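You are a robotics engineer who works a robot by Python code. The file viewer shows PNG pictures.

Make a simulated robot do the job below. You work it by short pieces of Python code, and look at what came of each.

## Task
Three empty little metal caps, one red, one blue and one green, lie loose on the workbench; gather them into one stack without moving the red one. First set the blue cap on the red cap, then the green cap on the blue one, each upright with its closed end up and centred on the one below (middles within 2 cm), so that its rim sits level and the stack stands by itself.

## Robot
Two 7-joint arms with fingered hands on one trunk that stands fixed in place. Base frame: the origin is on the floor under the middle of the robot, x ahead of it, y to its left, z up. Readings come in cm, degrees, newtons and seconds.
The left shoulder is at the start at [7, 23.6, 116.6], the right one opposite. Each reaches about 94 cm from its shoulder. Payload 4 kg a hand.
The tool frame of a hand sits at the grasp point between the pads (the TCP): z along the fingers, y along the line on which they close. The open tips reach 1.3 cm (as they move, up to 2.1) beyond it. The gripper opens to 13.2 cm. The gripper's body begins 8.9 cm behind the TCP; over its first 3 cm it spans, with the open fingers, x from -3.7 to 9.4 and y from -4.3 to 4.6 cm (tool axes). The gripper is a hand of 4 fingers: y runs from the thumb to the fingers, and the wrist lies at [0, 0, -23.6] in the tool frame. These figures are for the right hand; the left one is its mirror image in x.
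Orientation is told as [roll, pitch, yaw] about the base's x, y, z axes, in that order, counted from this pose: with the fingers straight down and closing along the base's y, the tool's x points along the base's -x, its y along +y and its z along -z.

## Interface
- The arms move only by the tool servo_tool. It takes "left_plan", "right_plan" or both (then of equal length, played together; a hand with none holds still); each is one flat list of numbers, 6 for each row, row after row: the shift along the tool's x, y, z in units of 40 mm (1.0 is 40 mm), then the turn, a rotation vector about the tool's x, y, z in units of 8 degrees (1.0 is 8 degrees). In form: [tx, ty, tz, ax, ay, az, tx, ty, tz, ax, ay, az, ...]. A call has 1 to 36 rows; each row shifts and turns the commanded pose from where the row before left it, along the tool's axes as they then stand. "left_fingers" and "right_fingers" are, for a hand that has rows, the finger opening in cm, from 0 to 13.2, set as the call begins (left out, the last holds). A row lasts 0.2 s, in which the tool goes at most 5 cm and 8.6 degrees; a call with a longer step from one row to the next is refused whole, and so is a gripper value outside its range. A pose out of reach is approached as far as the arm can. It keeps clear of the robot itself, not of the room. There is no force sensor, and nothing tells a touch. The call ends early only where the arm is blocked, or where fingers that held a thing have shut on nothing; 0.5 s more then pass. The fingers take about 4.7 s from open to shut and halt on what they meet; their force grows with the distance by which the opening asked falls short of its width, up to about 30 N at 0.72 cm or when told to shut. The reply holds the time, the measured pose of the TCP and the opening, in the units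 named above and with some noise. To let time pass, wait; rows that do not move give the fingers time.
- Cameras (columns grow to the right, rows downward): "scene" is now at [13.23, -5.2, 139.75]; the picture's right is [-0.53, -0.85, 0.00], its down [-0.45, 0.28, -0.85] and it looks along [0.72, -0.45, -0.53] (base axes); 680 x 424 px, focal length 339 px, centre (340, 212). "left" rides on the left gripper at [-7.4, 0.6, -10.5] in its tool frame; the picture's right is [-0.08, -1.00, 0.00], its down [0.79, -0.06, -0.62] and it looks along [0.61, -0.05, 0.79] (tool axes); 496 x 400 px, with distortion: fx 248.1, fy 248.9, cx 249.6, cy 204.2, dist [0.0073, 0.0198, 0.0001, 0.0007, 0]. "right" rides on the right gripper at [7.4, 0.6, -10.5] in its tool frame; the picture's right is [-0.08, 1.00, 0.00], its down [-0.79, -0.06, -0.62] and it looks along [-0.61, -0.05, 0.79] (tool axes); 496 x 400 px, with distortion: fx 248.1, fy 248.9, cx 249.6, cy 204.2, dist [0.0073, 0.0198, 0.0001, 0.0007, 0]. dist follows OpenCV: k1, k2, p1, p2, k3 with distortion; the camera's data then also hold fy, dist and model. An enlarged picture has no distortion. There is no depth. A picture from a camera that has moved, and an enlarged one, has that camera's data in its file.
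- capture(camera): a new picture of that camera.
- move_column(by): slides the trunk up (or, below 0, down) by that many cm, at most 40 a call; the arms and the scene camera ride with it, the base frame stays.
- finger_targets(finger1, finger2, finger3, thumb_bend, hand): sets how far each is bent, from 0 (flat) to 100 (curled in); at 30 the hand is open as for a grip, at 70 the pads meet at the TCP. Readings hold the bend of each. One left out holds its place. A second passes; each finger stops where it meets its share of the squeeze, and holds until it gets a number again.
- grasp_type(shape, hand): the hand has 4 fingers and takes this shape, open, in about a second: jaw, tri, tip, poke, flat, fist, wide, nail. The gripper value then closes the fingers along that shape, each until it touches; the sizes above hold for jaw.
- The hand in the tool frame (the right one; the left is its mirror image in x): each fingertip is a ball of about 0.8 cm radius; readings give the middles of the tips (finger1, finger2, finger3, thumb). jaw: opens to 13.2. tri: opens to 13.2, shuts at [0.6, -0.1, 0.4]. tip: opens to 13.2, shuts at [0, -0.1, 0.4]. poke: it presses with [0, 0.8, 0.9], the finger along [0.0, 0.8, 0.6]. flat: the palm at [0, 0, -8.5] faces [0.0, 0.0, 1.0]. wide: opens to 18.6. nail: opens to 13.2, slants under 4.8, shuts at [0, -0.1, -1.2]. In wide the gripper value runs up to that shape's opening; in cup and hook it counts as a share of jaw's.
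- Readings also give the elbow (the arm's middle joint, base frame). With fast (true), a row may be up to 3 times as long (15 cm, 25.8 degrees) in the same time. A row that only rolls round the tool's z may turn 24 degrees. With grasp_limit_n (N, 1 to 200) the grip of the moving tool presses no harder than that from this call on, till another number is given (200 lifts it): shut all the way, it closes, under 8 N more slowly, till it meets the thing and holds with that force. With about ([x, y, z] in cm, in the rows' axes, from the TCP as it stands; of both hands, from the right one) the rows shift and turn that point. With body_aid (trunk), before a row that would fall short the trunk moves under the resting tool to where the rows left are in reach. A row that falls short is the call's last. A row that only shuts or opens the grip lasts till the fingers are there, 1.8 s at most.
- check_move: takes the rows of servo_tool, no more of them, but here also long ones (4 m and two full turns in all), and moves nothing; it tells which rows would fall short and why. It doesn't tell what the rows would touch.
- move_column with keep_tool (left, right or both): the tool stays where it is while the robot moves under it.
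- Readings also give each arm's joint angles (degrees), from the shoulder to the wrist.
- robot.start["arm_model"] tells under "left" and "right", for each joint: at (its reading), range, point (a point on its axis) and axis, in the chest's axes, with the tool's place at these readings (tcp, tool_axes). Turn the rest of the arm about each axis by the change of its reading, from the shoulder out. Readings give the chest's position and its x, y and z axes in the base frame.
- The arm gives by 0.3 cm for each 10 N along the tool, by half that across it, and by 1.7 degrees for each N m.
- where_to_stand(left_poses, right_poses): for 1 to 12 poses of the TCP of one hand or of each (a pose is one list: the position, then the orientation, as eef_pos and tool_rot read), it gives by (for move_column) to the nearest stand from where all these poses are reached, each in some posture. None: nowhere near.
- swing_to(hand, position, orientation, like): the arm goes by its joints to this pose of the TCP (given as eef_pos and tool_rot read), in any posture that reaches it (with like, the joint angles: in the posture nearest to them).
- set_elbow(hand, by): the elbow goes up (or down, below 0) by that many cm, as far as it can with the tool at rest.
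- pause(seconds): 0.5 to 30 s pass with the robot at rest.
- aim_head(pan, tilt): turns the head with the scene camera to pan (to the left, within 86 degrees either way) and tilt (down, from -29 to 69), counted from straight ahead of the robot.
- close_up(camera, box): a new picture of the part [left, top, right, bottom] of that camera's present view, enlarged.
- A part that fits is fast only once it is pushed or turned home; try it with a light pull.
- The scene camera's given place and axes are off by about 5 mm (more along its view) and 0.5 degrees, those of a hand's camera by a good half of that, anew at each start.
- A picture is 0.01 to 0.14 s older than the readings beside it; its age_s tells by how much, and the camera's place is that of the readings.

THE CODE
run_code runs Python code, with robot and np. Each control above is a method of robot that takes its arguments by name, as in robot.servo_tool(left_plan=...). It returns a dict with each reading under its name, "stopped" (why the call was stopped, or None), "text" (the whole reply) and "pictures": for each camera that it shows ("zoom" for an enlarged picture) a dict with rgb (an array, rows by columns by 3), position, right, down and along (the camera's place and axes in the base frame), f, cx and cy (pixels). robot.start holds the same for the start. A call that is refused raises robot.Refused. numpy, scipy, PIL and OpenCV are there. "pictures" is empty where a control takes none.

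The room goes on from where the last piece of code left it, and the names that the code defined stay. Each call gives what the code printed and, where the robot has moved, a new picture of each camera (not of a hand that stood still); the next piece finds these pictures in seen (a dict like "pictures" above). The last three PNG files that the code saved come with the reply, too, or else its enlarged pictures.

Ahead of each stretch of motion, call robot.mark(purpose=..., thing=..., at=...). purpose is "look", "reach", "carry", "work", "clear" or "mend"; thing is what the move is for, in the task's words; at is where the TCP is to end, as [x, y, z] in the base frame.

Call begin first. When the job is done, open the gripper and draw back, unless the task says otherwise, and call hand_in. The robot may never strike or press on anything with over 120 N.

Request:
begin()

```text
The code runs in /workdir/runs/start0.
time: 0.0
left_eef_pos: [47.89, -8.32, 119.55]
left_tool_rot: [0.1, 0.1, 0.0]
left_gripper_width: 13.2
left_shape: jaw
left_bend: [30.0, 30.0, 30.0, 30.0]
left_fingertips: [[-2.24, 7.34, 0.42], [0.0, 7.37, 0.42], [2.24, 7.43, 0.49], [0.04, -7.62, 0.38]]
left_joint angles: [157.0, -11.9, -130.3, 75.3, -48.0, 76.3, -87.2]
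left_elbow: [21.83, 13.8, 146.39]
right_eef_pos: [36.02, -55.6, 117.86]
right_tool_rot: [0.1, 0.0, 0.0]
right_gripper_width: 13.16
right_shape: jaw
right_bend: [30.0, 30.0, 30.0, 30.0]
right_fingertips: [[2.24, 7.36, 0.52], [0.02, 7.42, 0.54], [-2.22, 7.39, 0.49], [-0.08, -7.49, 0.35]]
right_joint angles: [150.0, 0.1, 98.1, 93.2, 76.3, 59.2, 83.5]
right_elbow: [24.61, -26.86, 146.59]
trunk travel left (down, up): [-64.5, 29.5]
chest position: [0.38, -0.22, 116.65]
chest axes: [[1.0, 0.0, -0.0027], [0.0, 1.0, 0.0017], [0.0027, -0.0017, 1.0]]
head pan, tilt: [-32.3, 31.6]
at 0 s; pictures: scene, right, left
```

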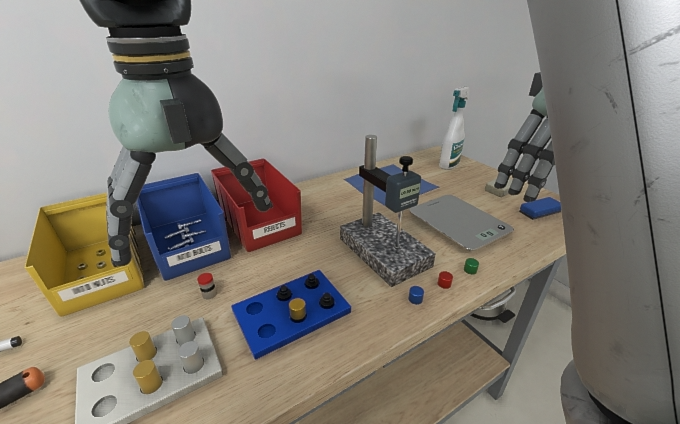

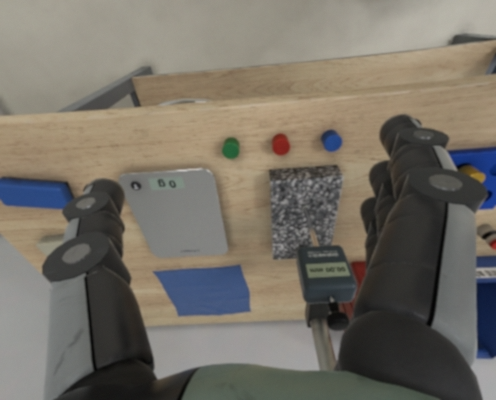

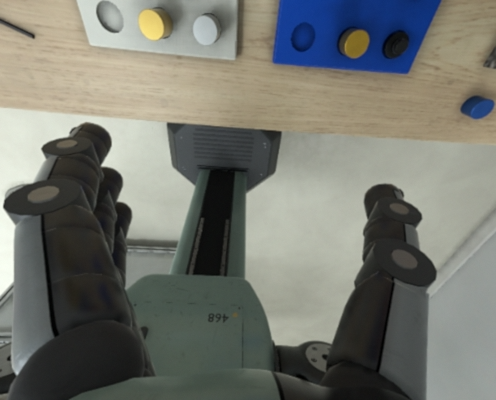

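```python
from PIL import Image
P=robot.start['pictures']
for k,v in P.items():
    print(k,{a:b for a,b in v.items() if a!='rgb'})
print(robot.start.keys())
z1=robot.close_up(camera='scene',box=[390,240,500,320])['pictures']['zoom']
z2=robot.close_up(camera='right',box=[210,110,350,180])['pictures']['zoom']
z3=robot.close_up(camera='left',box=[430,75,496,135])['pictures']['zoom']
for z in (z1,z2,z3): print(z['rgb'].shape,{a:b for a,b in z.items() if a!='rgb'})
```

```text
scene {'position': array([ 13.23,  -5.2 , 139.75]), 'right': array([-0.5339, -0.8456,  0.    ]), 'down': array([-0.4452,  0.2811, -0.8502]), 'along': array([ 0.7189, -0.4539, -0.5265]), 'f': 338.7, 'cx': 340.0, 'cy': 212.0, 'age_s': 0.102}
right {'position': array([ 28.49, -55.16, 128.34]), 'right': array([0.0782, 0.9969, 0.0021]), 'down': array([ 0.7855, -0.0629,  0.6156]), 'along': array([ 0.6139, -0.0465, -0.7881]), 'f': 248.1, 'cx': 249.6, 'cy': 204.2, 'fy': 248.9, 'dist': array([0.0073, 0.0198, 0.0001, 0.0007, 0.    ]), 'model': 'radial', 'age_s': 0.087}
left {'position': array([ 55.23,  -7.72, 130.04]), 'right': array([ 0.0768, -0.9971, -0.0022]), 'down': array([-0.7843, -0.0617,  0.6174]), 'along': array([-0.6157, -0.0456, -0.7867]), 'f': 248.1, 'cx': 249.6, 'cy': 204.2, 'fy': 248.9, 'dist': array([0.0073, 0.0198, 0.0001, 0.0007, 0.    ]), 'model': 'radial', 'age_s': 0.1}
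dict_keys(['stopped', 'text', 'time', 'left_eef_pos', 'left_tool_rot', 'left_gripper_width', 'left_shape', 'left_bend', 'left_fingertips', 'left_joint angles', 'left_elbow', 'right_eef_pos', 'right_tool_rot', 'right_gripper_width', 'right_shape', 'right_bend', 'right_fingertips', 'right_joint angles', 'right_elbow', 'trunk travel left (down, up)', 'chest position', 'chest axes', 'head pan, tilt', 'pictures', 'arm_model'])
(424, 680, 3) {'position': array([ 13.23,  -5.2 , 139.75]), 'right': array([-0.5339, -0.8456,  0.    ]), 'down': array([-0.4452,  0.2811, -0.8502]), 'along': array([ 0.7189, -0.4539, -0.5265]), 'f': 1795.2, 'cx': -216.5, 'cy': -148.4, 'age_s': 0.102}
(394, 496, 3) {'position': array([ 28.49, -55.16, 128.34]), 'right': array([0.0782, 0.9969, 0.0021]), 'down': array([ 0.7855, -0.0629,  0.6156]), 'along': array([ 0.6139, -0.0465, -0.7881]), 'f': 880.6, 'cx': 140.5, 'cy': 406.2, 'age_s': 0.087}
(394, 496, 3) {'position': array([ 55.23,  -7.72, 130.04]), 'right': array([ 0.0768, -0.9971, -0.0022]), 'down': array([-0.7843, -0.0617,  0.6174]), 'along': array([-0.6157, -0.0456, -0.7867]), 'f': 1645.6, 'cx': -1133.1, 'cy': 839.0, 'age_s': 0.1}
at 0 s; pictures: 002_zoom.png, 003_zoom.png, 004_zoom.png
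```

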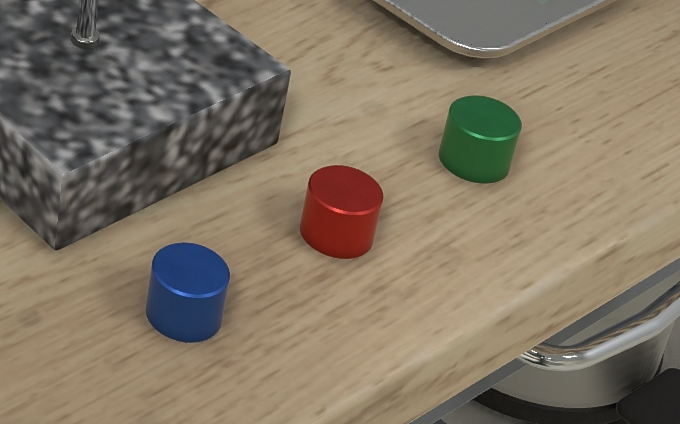

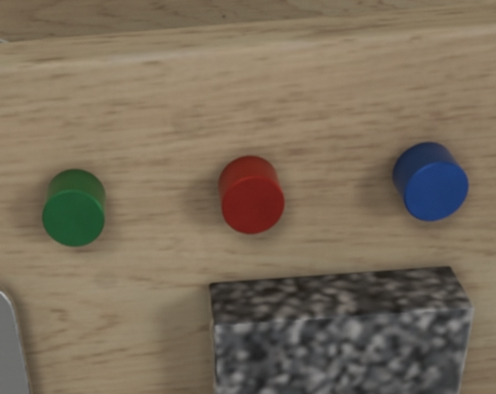

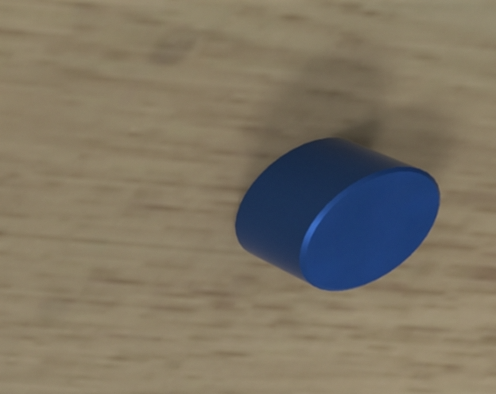

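```python
import cv2
def ray(c,u,v):
    if 'dist' in c:
        K=np.array([[c['f'],0,c['cx']],[0,c.get('fy',c['f']),c['cy']],[0,0,1]])
        x,y=cv2.undistortPoints(np.array([[[u,v]]],float),K,np.array(c['dist']))[0,0]
    else: x,y=(u-c['cx'])/c['f'],(v-c['cy'])/c['f']
    d=c['along']+x*c['right']+y*c['down']; return np.array(c['position']),d/np.linalg.norm(d)
def tri(rs):
    A=np.zeros((3,3));b=np.zeros(3)
    for o,d in rs:
        M=np.eye(3)-np.outer(d,d);A+=M;b+=M@o
    p=np.linalg.solve(A,b)
    return p,[round(np.linalg.norm(np.cross(p-o,d)),2) for o,d in rs]
def proj(c,p):
    d=np.atleast_2d(p)-c['position']
    x=d@c['right']/(d@c['along']);y=d@c['down']/(d@c['along'])
    if 'dist' in c:
        k1,k2,p1,p2,k3=c['dist'];r2=x*x+y*y;s=1+k1*r2+k2*r2*r2
        x,y=x*s+2*p1*x*y+p2*(r2+2*x*x),y*s+p1*(r2+2*y*y)+2*p2*x*y
    return np.stack([c['cx']+c['f']*x,c['cy']+c.get('fy',c['f'])*y],-1)
def onz(c,u,v,z):
    o,d=ray(c,u,v);return o+d*(z-o[2])/d[2]
print('blue',tri([ray(z1,190.5,269),ray(z2,435,190),ray(z3,370,229)]))
print('blue',tri([ray(z2,435,190),ray(z3,370,229)]))
print('blue',tri([ray(z1,190.5,269),ray(z2,435,190)]))
print('red',tri([ray(z1,345.5,189),ray(z2,252,204)]))
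print('green',tri([ray(z1,484.5,118),ray(z2,73,217)]))
Image.fromarray(P['scene']['rgb']).resize((1360,848),Image.LANCZOS).save('s.png')
Image.fromarray(P['right']['rgb']).resize((992,800),Image.LANCZOS).save('r.png')
print(robot.start['arm_model'])
```

```text
blue (array([ 45.77766002, -43.29334758,  91.78678599]), [np.float64(0.27), np.float64(0.16), np.float64(0.4)])
blue (array([ 45.78392812, -43.20603295,  91.54993775]), [np.float64(0.25), np.float64(0.25)])
blue (array([ 45.81137853, -43.45309114,  92.00639904]), [np.float64(0.01), np.float64(0.01)])
red (array([ 45.79057456, -51.48568765,  92.04411269]), [np.float64(0.02), np.float64(0.02)])
green (array([ 45.76116764, -59.47953389,  92.04040608]), [np.float64(0.04), np.float64(0.04)])
{'left': {'at': [157.02, -11.92, -130.29, 75.35, -48.03, 76.34, -87.21], 'range': [[-66.0, 170.0], [-23.0, 147.0], [-147.0, 147.0], [2.0, 144.0], [-84.0, 84.0], [-115.0, 115.0], [-172.0, 172.0]], 'point': [[6.68, 16.43, 0.02], [6.68, 23.75, 0.01], [10.63, 21.62, 9.41], [21.54, 14.29, 30.11], [39.46, -7.44, 28.85], [47.08, -7.82, 27.03], [47.11, -7.83, 21.53]], 'axis': [[0.0, -1.0, 0.0017], [-0.9217, 0.0007, 0.3879], [-0.3795, 0.205, -0.9022], [0.7548, 0.6325, -0.1738], [-0.2318, 0.0094, -0.9727], [0.0486, 0.9988, -0.0019], [-0.0042, 0.0022, 1.0]], 'slides': [False, False, False, False, False, False, False], 'tcp': [47.18, -7.87, 3.4], 'tool_axes': [[-1.0, -0.0001, -0.0042], [-0.0001, 1.0, -0.0022], [0.0042, -0.0022, -1.0]]}, 'right': {'at': [150.0, 0.15, 98.06, 93.23, 76.26, 59.24, 83.46], 'range': [[-66.0, 170.0], [-23.0, 147.0], [-147.0, 147.0], [2.0, 144.0], [-84.0, 84.0], [-115.0, 115.0], [-172.0, 172.0]], 'point': [[6.68, -16.02, 0.07], [6.68, -23.35, 0.09], [11.87, -23.36, 9.13], [24.34, -26.5, 30.0], [28.51, -54.37, 29.36],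 [35.23, -55.15, 25.39], [35.25, -55.16, 19.89]], 'axis': [[0.0, -1.0, 0.0017], [0.8674, -0.0009, -0.4976], [0.4976, -0.0011, 0.8674], [0.859, 0.1394, -0.4926], [0.5036, -0.0569, 0.862], [0.1145, 0.9934, -0.0013], [0.0051, -0.0019, -1.0]], 'slides': [False, False, False, False, False, False, False], 'tcp': [35.35, -55.2, 1.75], 'tool_axes': [[-1.0, 0.0007, -0.0051], [0.0007, 1.0, -0.0019], [0.0051, -0.0019, -1.0]]}}
at 0 s; pictures: s.png, r.png
```

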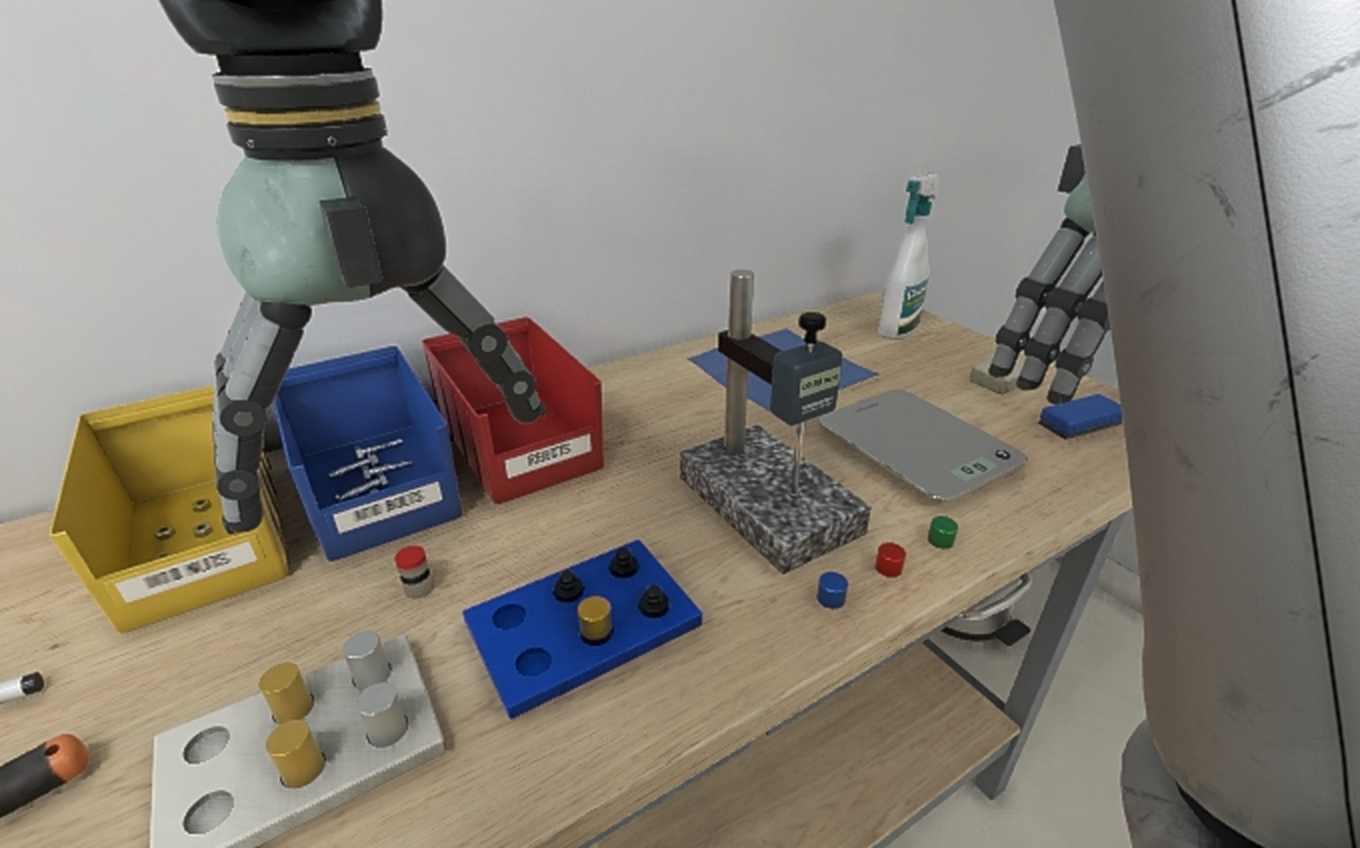

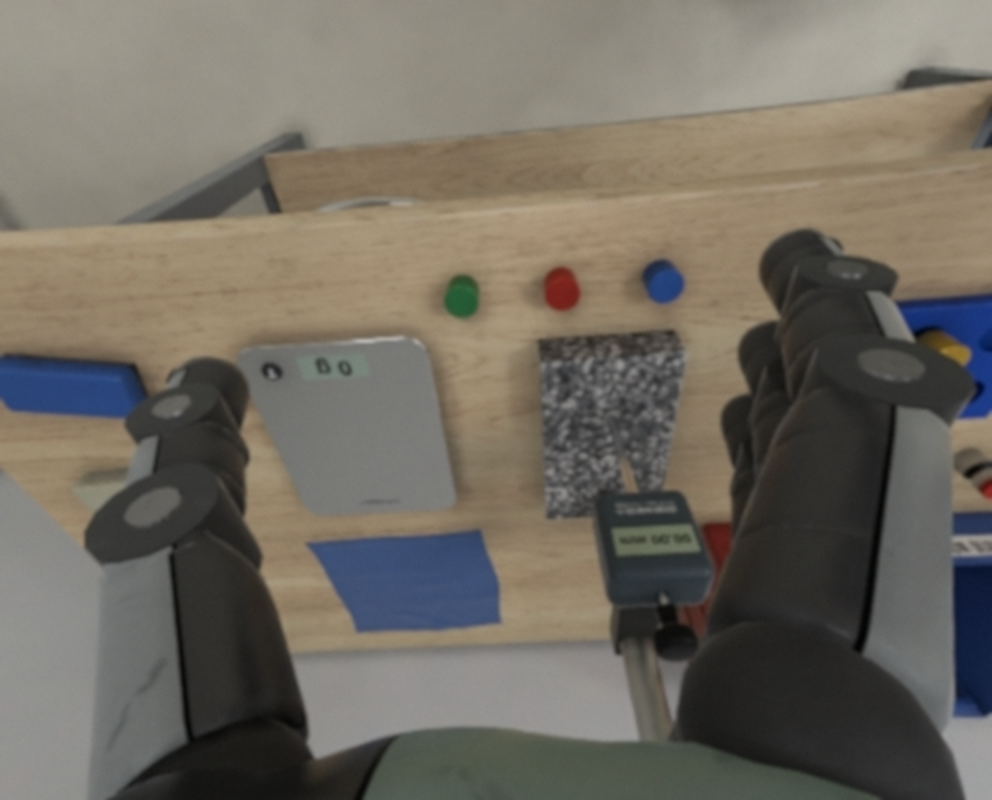

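```python
from scipy.optimize import least_squares
def mask(c,col):
    im=c['rgb'].astype(float);r,g,b=im[...,0],im[...,1],im[...,2]
    if col=='blue': m=(b>r*1.15)&(b>g*1.08)
    if col=='red': m=(r>g*1.8)&(r>b*1.8)
    if col=='green': m=(g>r*1.2)&(g>b*1.15)
    return m.astype(np.uint8)
def contour(c,col,near):
    m=mask(c,col)
    m=cv2.morphologyEx(m,cv2.MORPH_CLOSE,np.ones((5,5),np.uint8))
    m=cv2.morphologyEx(m,cv2.MORPH_OPEN,np.ones((3,3),np.uint8))
    cs,_=cv2.findContours(m,cv2.RETR_EXTERNAL,cv2.CHAIN_APPROX_NONE)
    uv=proj(c,near)[0]
    cs=[k[:,0].astype(float) for k in cs if cv2.contourArea(k)>150]
    return min(cs,key=lambda k:np.linalg.norm(k.mean(0)-uv))
th=np.linspace(0,2*np.pi,90,endpoint=False)
def sil(c,x,y,zt,r,h):
    ring=lambda rr,z:np.stack([x+rr*np.cos(th),y+rr*np.sin(th),np.full_like(th,z)],-1)
    pts=np.vstack([ring(r-0.06,zt),ring(r,zt-0.06),ring(r,zt-h)])
    uv=proj(c,pts)
    from scipy.spatial import ConvexHull
    return ConvexHull(uv)
def sd(c,k,*p):
    H=sil(c,*p);return (k@H.equations[:,:2].T+H.equations[:,2]).max(1)+0.5
caps={'blue':[45.8,-43.45,92],'red':[45.8,-51.5,92],'green':[45.76,-59.5,92]}
for col,p in caps.items():
    cams=[z1,z2]
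    ks=[contour(c,col,np.array(p)-[0,0,1]) for c in cams]
    s=least_squares(lambda q:np.concatenate([sd(c,k,*q) for c,k in zip(cams,ks)]),p+[1.5,2.4],loss='soft_l1')
    print(col,s.x.round(2),np.abs(s.fun).mean())
S=P['scene'];Rr=P['right']
print('granite front right top',tri([ray(z1,290,70),ray(z2,214,322)]))
print('granite front left top',tri([ray(z1,63,174),ray(z2,472,307)]))
print('granite front left bot',tri([ray(z1,57,250),ray(z2,452,267)]))
print('granite front right bot',tri([ray(z1,278,143),ray(z2,209,284)]))
print('gauge top front right',tri([ray(S,842/2,352/2),ray(Rr,612/2,603/2)]))
print('gauge top front left',tri([ray(S,790/2,368/2),ray(Rr,708/2,598/2)]))
print('gauge bot front right',tri([ray(S,836/2,408/2),ray(Rr,598/2,493/2)]))
print('knob',tri([ray(S,812/2,321/2),ray(Rr,677/2,641/2)]))
print('scale fl',onz(Rr,420/2,337/2,91),onz(Rr,240/2,350/2,91))
print('edge',onz(Rr,500/2,205/2,89.6))
```

```text
blue [ 45.81 -43.42  92.15   1.36   2.42] 0.7732958400537602
red [ 45.79 -51.47  92.13   1.36   2.41] 0.8669840257290954
green [ 45.77 -59.52  92.15   1.35   2.42] 1.1621938488076529
granite front right top (array([ 50.86679476, -53.40617769,  93.61471198]), [np.float64(0.01), np.float64(0.01)])
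granite front left top (array([ 50.98298456, -41.54499184,  93.61515073]), [np.float64(0.0), np.float64(0.0)])
granite front left bot (array([ 50.85708457, -41.46466724,  89.93558416]), [np.float64(0.08), np.float64(0.08)])
granite front right bot (array([ 50.90617825, -53.42318069,  89.8129501 ]), [np.float64(0.11), np.float64(0.11)])
gauge top front right (array([ 55.76347231, -50.54568543, 111.57494812]), [np.float64(0.73), np.float64(0.73)])
gauge top front left (array([ 56.53442316, -44.67897493, 111.07158788]), [np.float64(0.71), np.float64(0.71)])
gauge bot front right (array([ 54.8878263 , -50.28624656, 104.83352345]), [np.float64(0.1), np.float64(0.1)])
knob (array([ 56.69674808, -47.34737283, 114.3733671 ]), [np.float64(0.07), np.float64(0.07)])
scale fl [ 49.3066082  -63.53367469  91.        ] [ 49.35563424 -79.3777039   91.        ]
edge [ 39.43444961 -55.88143197  89.6       ]
at 0 s; pictures: none, as the robot has not moved
```

```python
from scipy.spatial.transform import Rotation as Rot
R0=np.diag([-1.,1,-1])
last=robot.start
def pose(r): return np.array(r['right_eef_pos'],float),Rot.from_euler('xyz',r['right_tool_rot'],degrees=True).as_matrix()@R0
def rows_from(pts,p0,R=R0):
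    out=[];p=np.array(p0,float)
    for q in pts:
        out+=list(R.T@(np.array(q)-p)/4)+[0,0,0];p=np.array(q,float)
    return [float(a) for a in out]
def bez(ctrl,n):
    from math import comb
    C=np.array(ctrl,float);m=len(C)-1;t=np.linspace(0,1,400)
    B=sum(comb(m,i)*((1-t)**(m-i)*t**i)[:,None]*C[i] for i in range(m+1))
    s=np.r_[0,np.cumsum(np.linalg.norm(np.diff(B,axis=0),axis=1))]
    u=(1-np.cos(np.pi*np.arange(1,n+1)/n))/2*s[-1]
    return np.stack([np.interp(u,s,B[:,k]) for k in range(3)],-1)
def show(r):
    for k in ['stopped','time','right_eef_pos','right_tool_rot','right_gripper_width','right_bend','right_fingertips','right_joint angles','right_elbow','chest position']: print(k,r.get(k))
p0,_=pose(last)
pts=list(bez([p0,[45.8,-43.4,108],[45.8,-43.4,98]],14))+[[45.8,-43.4,92.3],[45.8,-43.4,97],[45.8,-51.5,97],[45.8,-51.5,94.7],[45.8,-51.5,99],[45.8,-59.5,99],[45.8,-59.5,92.3],[45.8,-59.5,99],[45.8,-51.5,99],[40,-52,110]]
print(robot.check_move(right_plan=rows_from(pts,p0))['text'])
```

```text
every row is in reach
right fingertips at the last pose, as now bent (base frame): [[37.6, -44.5, 109.7], [39.9, -44.5, 109.7], [42.2, -44.5, 109.7], [39.8, -59.4, 109.8]]
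at 0 s; pictures: scene
```

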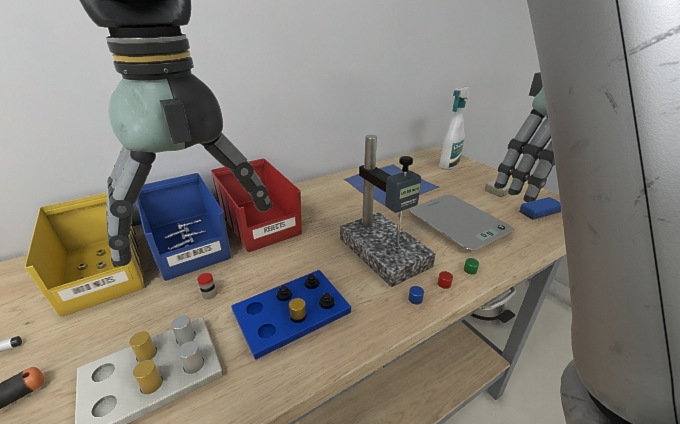

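```python
robot.mark(purpose='reach',thing='blue cap',at=[45.8,-43.4,97.5])
pts=bez([p0,[45.8,-43.4,107],[45.8,-43.4,97.5]],14)
last=robot.servo_tool(right_plan=rows_from(pts,p0),right_fingers=5.5)
show(last); A1=last
print(last['pictures'].keys())
```

```text
stopped None
time 3.8
right_eef_pos [45.67, -43.37, 97.81]
right_tool_rot [0.1, 0.1, 0.0]
right_gripper_width 5.53
right_bend [53.0, 53.0, 53.0, 53.0]
right_fingertips [[2.33, 3.48, 0.46], [0.01, 3.5, 0.55], [-2.33, 3.55, 0.48], [-0.03, -3.7, 0.39]]
right_joint angles [130.5, -14.9, 115.9, 111.1, 62.5, 31.3, 85.2]
right_elbow [34.07, -17.42, 137.8]
chest position [0.38, -0.21, 116.5]
dict_keys([])
at 4 s; pictures: scene, right
```

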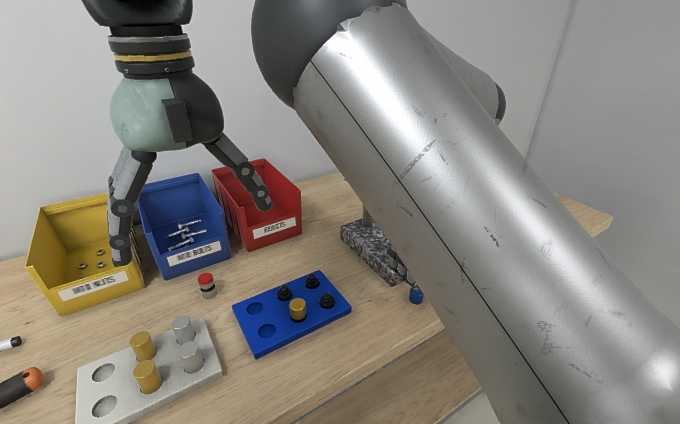

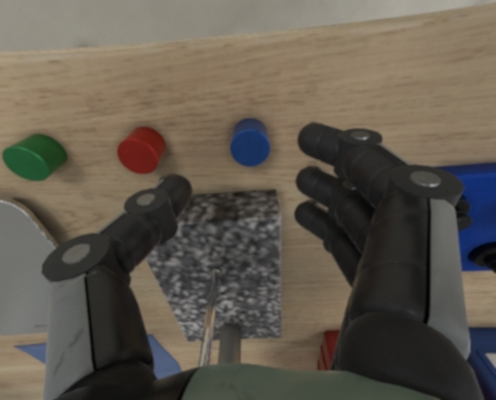

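```python
H1=seen['right']
print({a:b for a,b in H1.items() if a!='rgb'})
r=robot.close_up(camera='right',box=[205,105,295,180]);zb=r['pictures']['zoom'];show(r)
zr=robot.close_up(camera='right',box=[97,112,187,187])['pictures']['zoom']
zg=robot.close_up(camera='right',box=[0,120,90,195])['pictures']['zoom']
Z={'blue':zb,'red':zr,'green':zg}
for col,p in caps.items():
    for cams in ([z2,Z[col]],[z1,Z[col]],[z1,z2,Z[col]]):
        ks=[contour(c,col,np.array(p)-[0,0,1]) for c in cams]
        s=least_squares(lambda q:np.concatenate([sd(c,k,*q) for c,k in zip(cams,ks)]),p+[1.5,2.4],loss='soft_l1')
        print(col,s.x.round(2),np.abs(s.fun).mean())
```

```text
{'position': array([ 38.2 , -42.78, 108.33]), 'right': array([0.0786, 0.9969, 0.0025]), 'down': array([ 0.7856, -0.0635,  0.6155]), 'along': array([ 0.6138, -0.0464, -0.7881]), 'f': 248.1, 'cx': 249.6, 'cy': 204.2, 'fy': 248.9, 'dist': array([0.0073, 0.0198, 0.0001, 0.0007, 0.    ]), 'model': 'radial', 'age_s': 0.108}
stopped None
time None
right_eef_pos None
right_tool_rot None
right_gripper_width None
right_bend None
right_fingertips None
right_joint angles None
right_elbow None
chest position None
blue [ 46.01 -43.33  92.01   1.4    2.49] 1.527030760965009
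blue [ 45.86 -43.32  92.33   1.37   2.46] 1.9943886201846983
blue [ 45.9  -43.33  92.25   1.38   2.47] 1.959943797950825
red [ 45.91 -51.45  92.21   1.37   2.48] 0.9771827105249679
red [ 45.96 -51.51  92.09   1.39   2.48] 1.4768085071208308
red [ 45.92 -51.46  92.19   1.38   2.48] 1.392433850853893
green [ 45.86 -59.48  92.31   1.36   2.44] 0.8236120495313812
green [ 46.19 -60.19  91.63   1.42   2.54] 0.9619283268657955
green [ 45.88 -59.51  92.28   1.36   2.45] 1.3453292081142985
at 4 s; pictures: 009_zoom.png, 010_zoom.png, 011_zoom.png
```

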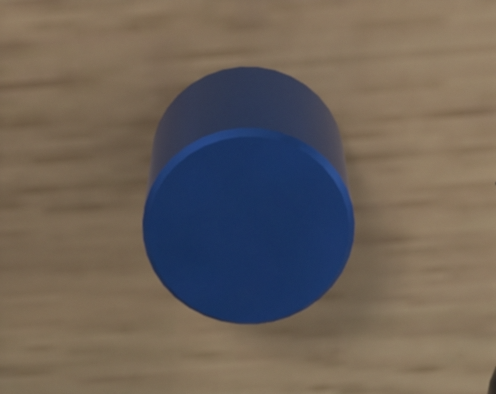

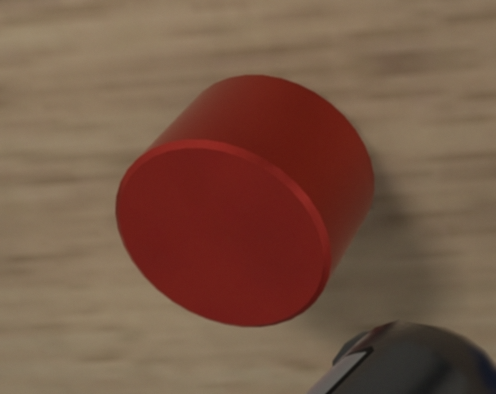

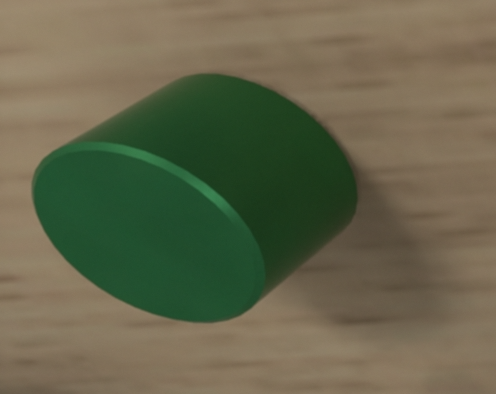

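```python
def overlay(c,r,name,extra=[],scale=2,rad=0.8):
    p,R=pose(r)
    p=c['position']-R@np.array([7.4,0.6,-10.5])
    im=cv2.resize(np.clip((c['rgb']/255.)**0.6*255,0,255).astype(np.uint8),None,fx=scale,fy=scale,interpolation=cv2.INTER_CUBIC)
    g=np.random.default_rng(0).normal(size=(3000,3));g/=np.linalg.norm(g,axis=1)[:,None]
    for t in r['right_fingertips']:
        uv=proj(c,p+R@np.array(t)+rad*g)*scale
        cv2.polylines(im,[cv2.convexHull(uv.astype(np.int32))],True,(255,255,0),1)
    for e in extra:
        H=sil(c,*e);cv2.polylines(im,[(H.points[H.vertices]*scale).astype(np.int32)],True,(0,255,255),1)
    Image.fromarray(im).save(name)
zf=robot.close_up(camera='right',box=[150,100,350,250])['pictures']['zoom']
print(zf['position'],zb['position'])
overlay(zf,last,'o.png',[[45.9,-43.33,92.25,1.38,2.47]])
```

```text
[ 38.2  -42.78 108.33] [ 38.2  -42.78 108.33]
at 4 s; pictures: o.png
```

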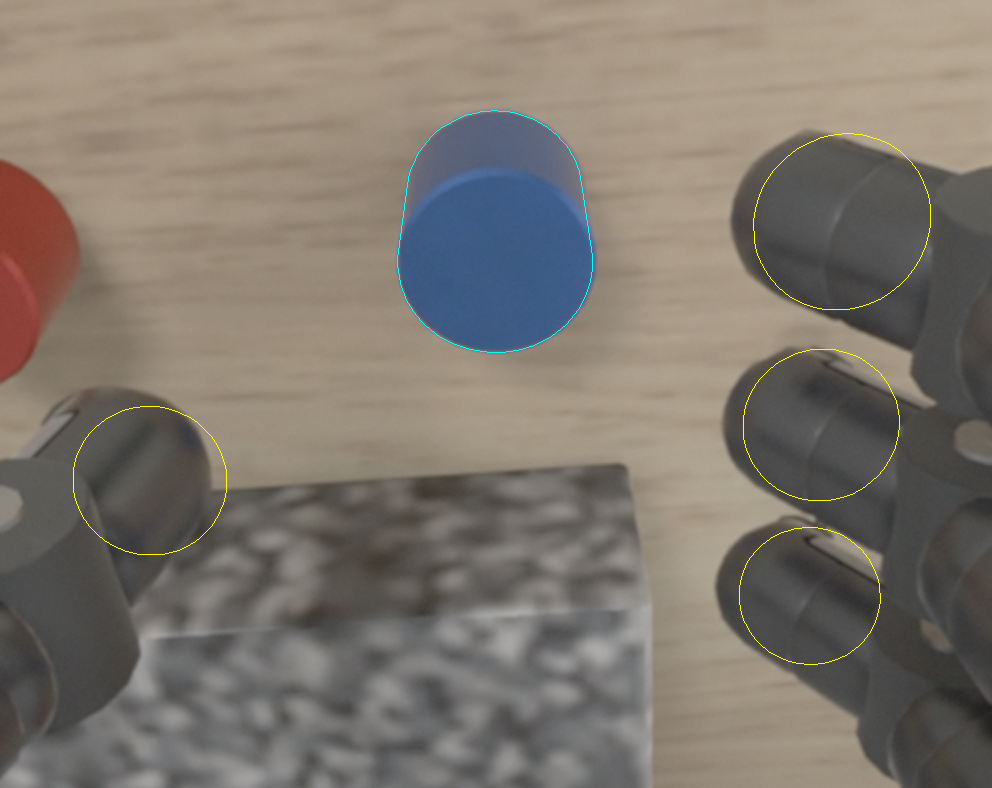

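```python
p,R=pose(last); p=(p+H1['position']-R@np.array([7.4,0.6,-10.5]))/2
tgt=np.array([45.95,-43.12,91.8])
robot.mark(purpose='reach',thing='blue cap',at=list(tgt))
last=robot.servo_tool(right_plan=rows_from(bez([p,tgt+[0,0,3],tgt],6),p))
show(last)
```

```text
stopped None
time 5.5
right_eef_pos [45.88, -42.95, 91.79]
right_tool_rot [0.2, 0.1, 0.0]
right_gripper_width 5.53
right_bend [53.0, 53.0, 53.0, 53.0]
right_fingertips [[2.33, 3.48, 0.46], [0.01, 3.5, 0.55], [-2.33, 3.55, 0.48], [-0.03, -3.7, 0.39]]
right_joint angles [124.8, -13.7, 119.9, 111.9, 58.5, 23.8, 84.1]
right_elbow [36.24, -18.02, 134.93]
chest position [0.38, -0.2, 116.47]
at 5 s; pictures: scene, right
```

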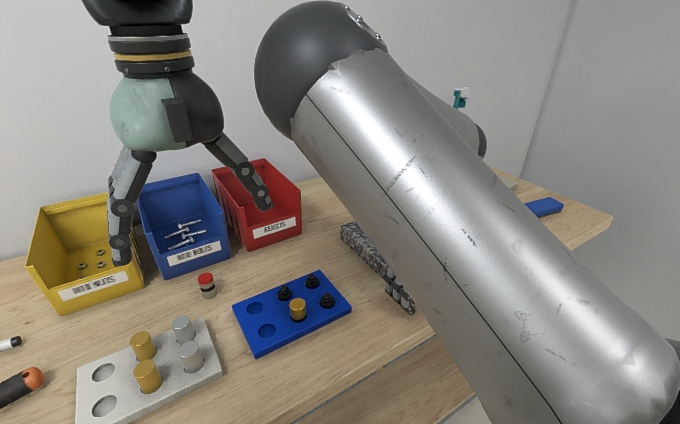

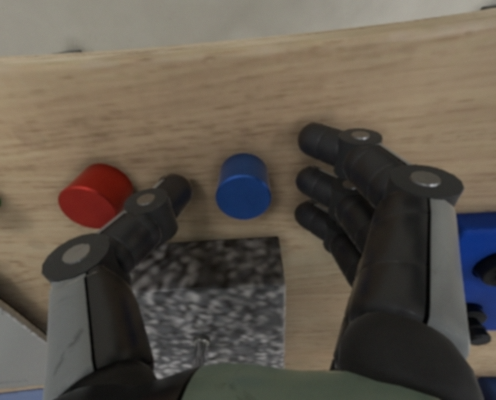

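```python
zb2=robot.close_up(camera='right',box=[150,110,350,260])['pictures']['zoom']
zr2=robot.close_up(camera='right',box=[45,150,155,240])['pictures']['zoom']
def fit1(c,col,p,r=1.38,h=2.47):
    k=contour(c,col,np.array(p)-[0,0,1])
    s=least_squares(lambda q:sd(c,k,*q,r,h),p,loss='cauchy')
    return s.x,np.median(np.abs(s.fun))
for c in (zb,zb2): print(c['position'],fit1(c,'blue',caps['blue']))
cams=[zb,zb2];ks=[contour(c,'blue',np.array(caps['blue'])-[0,0,1]) for c in cams]
s=least_squares(lambda q:np.concatenate([sd(c,k,*q) for c,k in zip(cams,ks)]),caps['blue']+[1.5,2.4],loss='soft_l1');print(s.x,np.abs(s.fun).mean())
print('tcp by cam',zb2['position']-pose(last)[1]@np.array([7.4,0.6,-10.5]))
overlay(zb2,last,'o.png',[s.x])
```

```text
[ 38.2  -42.78 108.33] (array([ 45.89351017, -43.31635273,  92.26303292]), np.float64(0.7927690052570142))
[ 38.47 -42.49 102.29] (array([ 46.02621077, -43.38359877,  92.19210675]), np.float64(0.5632356104168821))
[ 45.74248944 -43.32120124  92.57264979   1.34812717   2.39685358] 1.7407610695706528
tcp by cam [ 45.85165924 -43.0533445   91.77507014]
at 5 s; pictures: o.png
```

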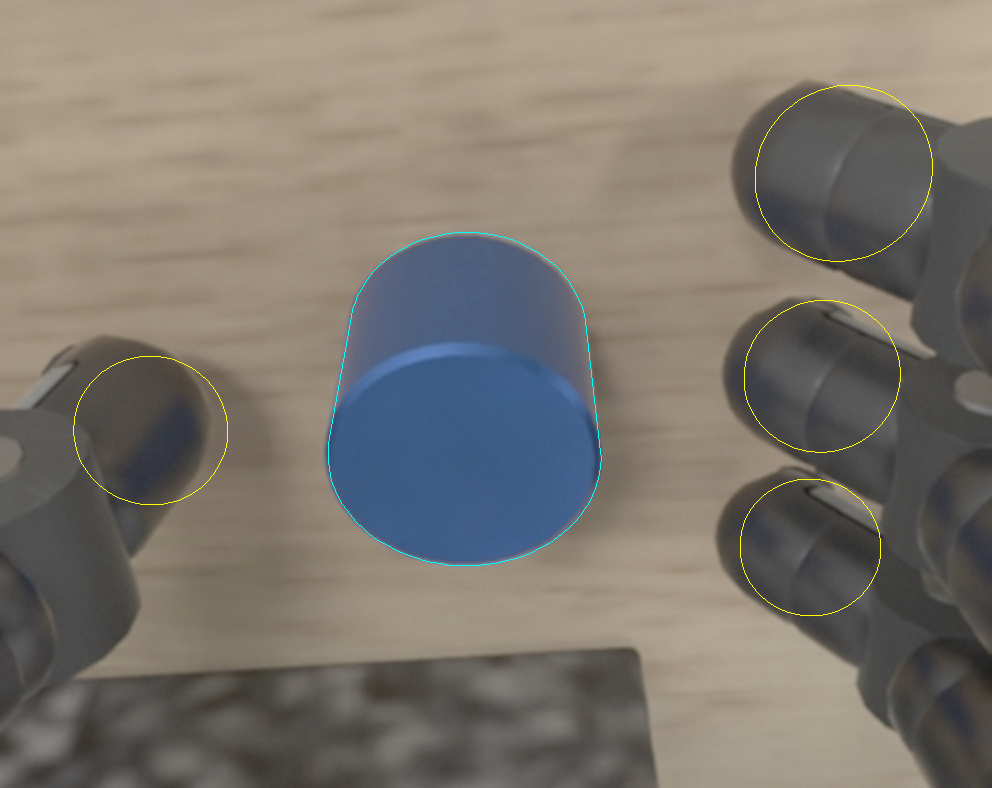

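```python
p=np.array([45.86,-43.02,91.78]); tgt=p+[0.12,0,0]
robot.mark(purpose='reach',thing='blue cap',at=list(tgt))
last=robot.servo_tool(right_plan=rows_from([tgt]*6,p),right_fingers=2.0,grasp_limit_n=8)
show(last)
zb3=robot.close_up(camera='right',box=[150,110,350,260])['pictures']['zoom']
print(fit1(zb3,'blue',caps['blue']),zb3['position'])
overlay(zb3,last,'o.png',[])
```

```text
stopped None
time 7.1
right_eef_pos [46.0, -43.04, 91.78]
right_tool_rot [0.1, 0.1, 0.0]
right_gripper_width 2.33
right_bend [65.0, 61.0, 65.0, 64.0]
right_fingertips [[2.28, 1.7, 0.38], [-0.04, 2.19, 0.58], [-2.22, 1.69, 0.37], [-0.01, -1.81, 0.27]]
right_joint angles [124.8, -13.7, 119.9, 111.7, 58.6, 23.9, 84.3]
right_elbow [36.24, -18.02, 134.93]
chest position [0.39, -0.22, 116.47]
(array([ 45.92954022, -43.22111797,  92.42957323]), np.float64(3.4783932005105953)) [ 38.52 -42.52 102.44]
at 7 s; pictures: scene, right, o.png
```

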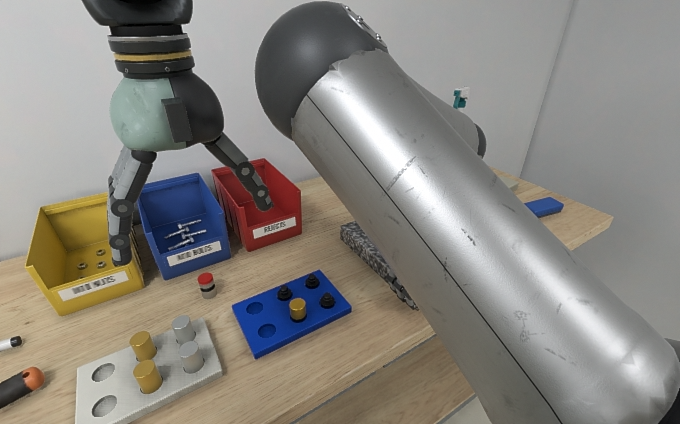

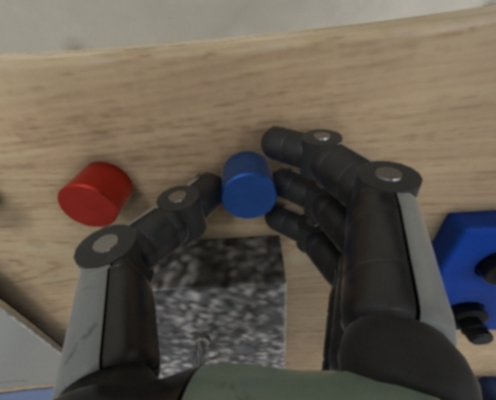

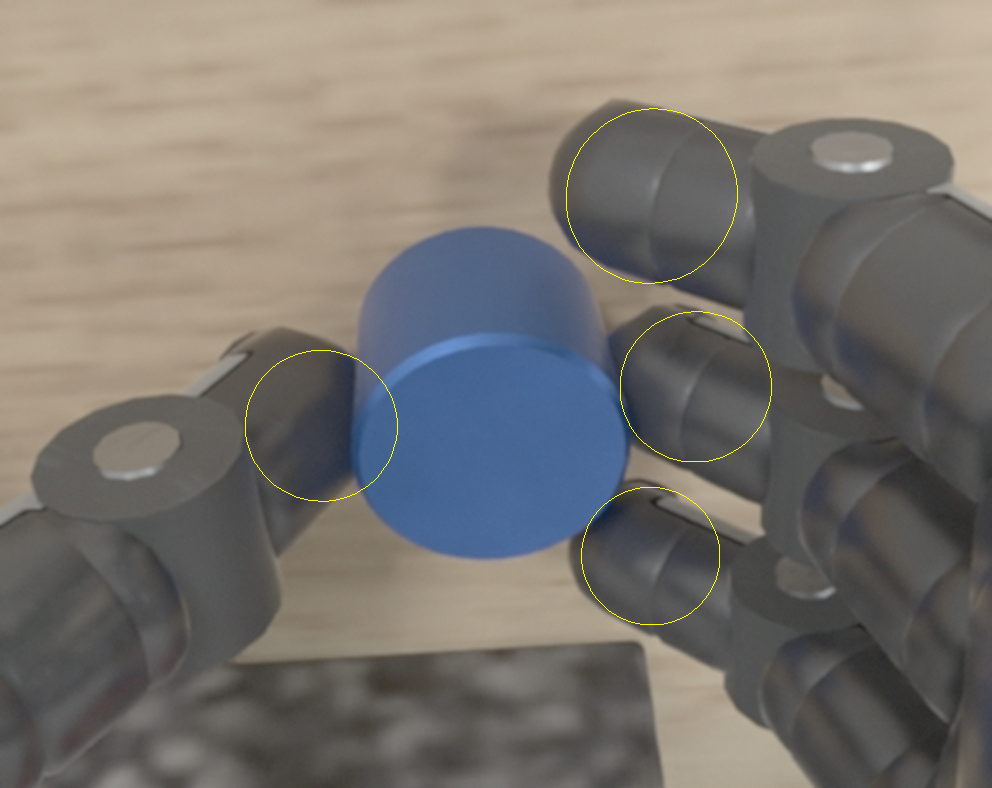

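```python
p=np.array([45.97,-43.06,91.82]); tgt=np.array([45.97,-51.32,95.4])
robot.mark(purpose='carry',thing='blue cap',at=[45.97,-51.32,94.25])
last=robot.servo_tool(right_plan=rows_from(bez([p,p+[0,0,6.5],tgt+[0,0,3],tgt],11),p))
show(last)
zc=robot.close_up(camera='right',box=[185,115,305,235])['pictures']['zoom']
Image.fromarray(cv2.resize(np.clip((zc['rgb']/255.)**0.6*255,0,255).astype(np.uint8),None,fx=2,fy=2,interpolation=cv2.INTER_CUBIC)).save('o.png')
```

```text
stopped None
time 9.6
right_eef_pos [46.18, -51.25, 95.26]
right_tool_rot [0.2, 0.1, 0.0]
right_gripper_width 2.11
right_bend [64.0, 64.0, 64.0, 64.0]
right_fingertips [[2.25, 1.82, 0.44], [-0.06, 1.86, 0.49], [-2.28, 1.8, 0.45], [0.01, -2.01, 0.32]]
right_joint angles [125.8, -2.7, 114.2, 101.2, 61.2, 30.8, 81.3]
right_elbow [36.0, -24.8, 136.06]
chest position [0.4, -0.25, 116.47]
at 10 s; pictures: scene, right, o.png
```

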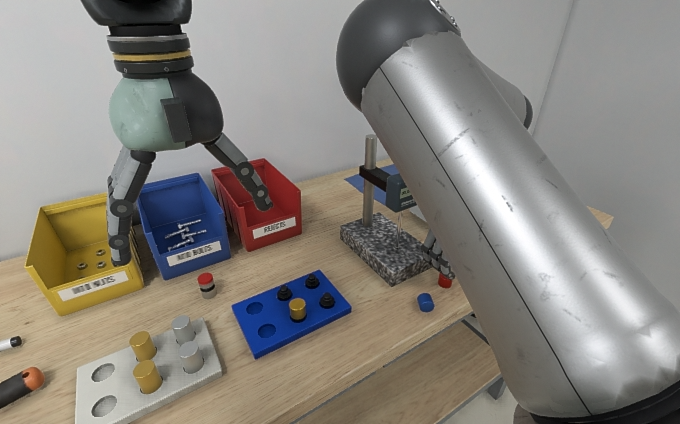

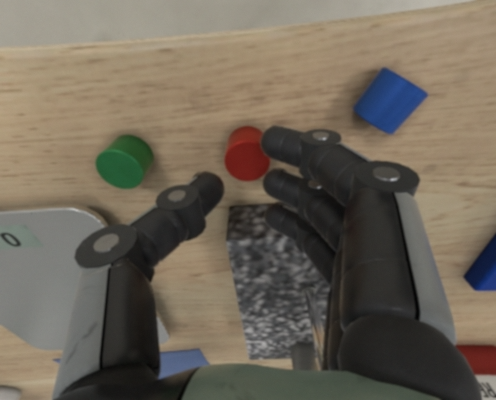

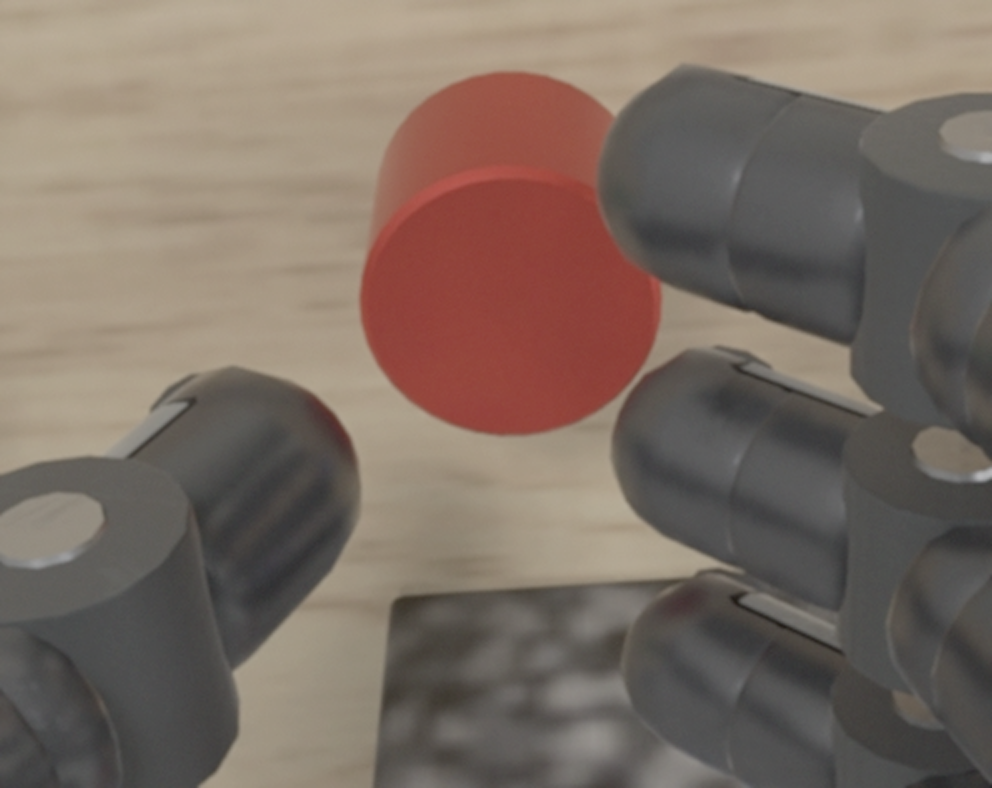

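```python
H2=seen['right']
y1=robot.close_up(camera='scene',box=[395,268,475,328])['pictures']['zoom']
y2=robot.close_up(camera='right',box=[330,50,450,150])['pictures']['zoom']
r=robot.capture(camera='left');L=r['pictures']['left'];print(r['text'])
y3=robot.close_up(camera='left',box=[430,85,496,145])['pictures']['zoom']
```

```text
taken
at 11 s; pictures: 023_zoom.png, 024_zoom.png, 026_zoom.png
```

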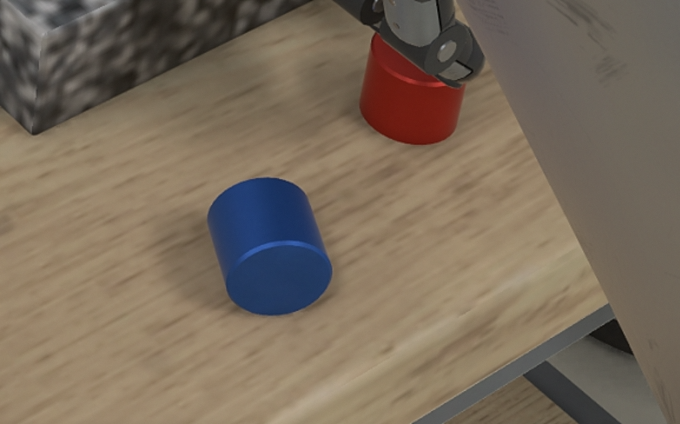

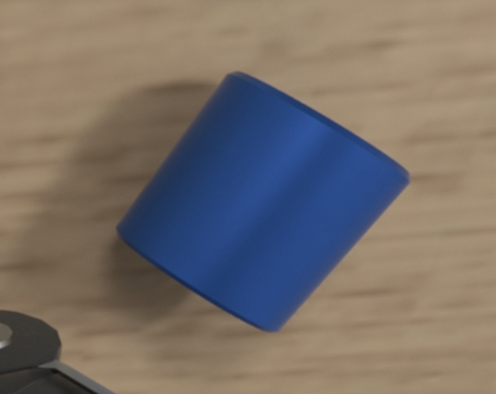

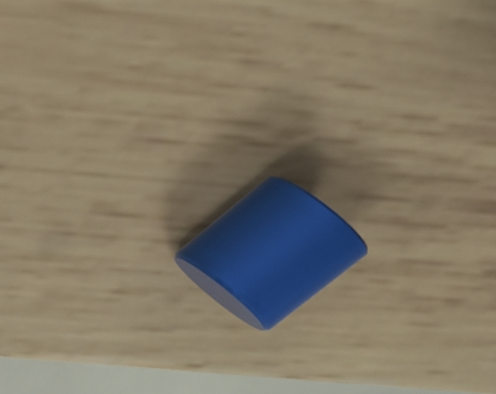

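```python
from scipy.spatial import ConvexHull
def cylpts(cen,a,r=1.35,h=2.4,ch=0.07):
    a=np.array(a,float);a/=np.linalg.norm(a)
    u=np.cross(a,[0.3,0.5,0.81]);u/=np.linalg.norm(u);v=np.cross(a,u)
    ring=lambda rr,s:np.array(cen)+s*a+rr*(np.cos(th)[:,None]*u+np.sin(th)[:,None]*v)
    return np.vstack([ring(r-ch,h/2),ring(r,h/2-ch),ring(r,-h/2+ch),ring(r-ch,-h/2)])
def sd2(c,k,cen,a,**kw):
    H=ConvexHull(proj(c,cylpts(cen,a,**kw)));return (k@H.equations[:,:2].T+H.equations[:,2]).max(1)+0.5
y2b=robot.close_up(camera='right',box=[330,50,450,150])['pictures']['zoom']
g=np.array([43.3,-42.7,91.1])
print('moved px',contour(y2,'blue',g).mean(0),contour(y2b,'blue',g).mean(0))
for cams in ([y1,y2],[y2,y3],[y1,y3],[y2],[y1,y2,y3]):
    ks=[contour(c,'blue',g) for c in cams]
    s=least_squares(lambda q:np.concatenate([sd2(c,k,q[:3],[np.cos(q[3]),np.sin(q[3]),0]) for c,k in zip(cams,ks)]),list(g)+[2.6],loss='soft_l1')
    print(s.x[:3].round(2),np.degrees(s.x[3]).round(1),np.abs(s.fun).mean())
def ov2(c,p,R,tips,name,cyl=[],scale=2):
    im=cv2.resize(np.clip((c['rgb']/255.)**0.6*255,0,255).astype(np.uint8),None,fx=scale,fy=scale,interpolation=cv2.INTER_CUBIC)
    g=np.random.default_rng(0).normal(size=(3000,3));g/=np.linalg.norm(g,axis=1)[:,None]
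    for t,rad in zip(tips,[.8,.8,.8,.93]):
        uv=proj(c,p+R@np.array(t)+rad*g)*scale
        cv2.polylines(im,[cv2.convexHull(uv.astype(np.int32))],True,(255,255,0),1)
    for cen,a in cyl:
        cv2.polylines(im,[cv2.convexHull((proj(c,cylpts(cen,a))*scale).astype(np.int32))],True,(0,255,255),1)
    Image.fromarray(im).save(name)
y4=robot.close_up(camera='scene',box=[400,225,480,295])['pictures']['zoom']
p,R=pose(last); A3=last
print(H2['position']-R@np.array([7.4,0.6,-10.5]),y2['position']-R@np.array([7.4,0.6,-10.5]))
ov2(y4,p,R,last['right_fingertips'],'o.png',[([45.85,-51.47,90.95],[0,0,1])])
```

```text
moved px [259.36128049 200.33079268] [259.54961832 200.25648855]
[ 43.41 -43.2   91.28] 150.0 2.2916606151107275
[ 43.53 -42.92  90.8 ] 150.2 7.15974205782429
[ 43.18 -42.82  90.86] 154.4 8.362056016508769
[ 43.38 -43.26  91.42] 149.9 0.937987806824788
[ 43.45 -43.1   91.07] 150.3 7.716633504268192
[ 46.08165924 -51.3333445   95.23507014] [ 46.07165924 -51.3133445   95.25507014]
at 11 s; pictures: o.png
```

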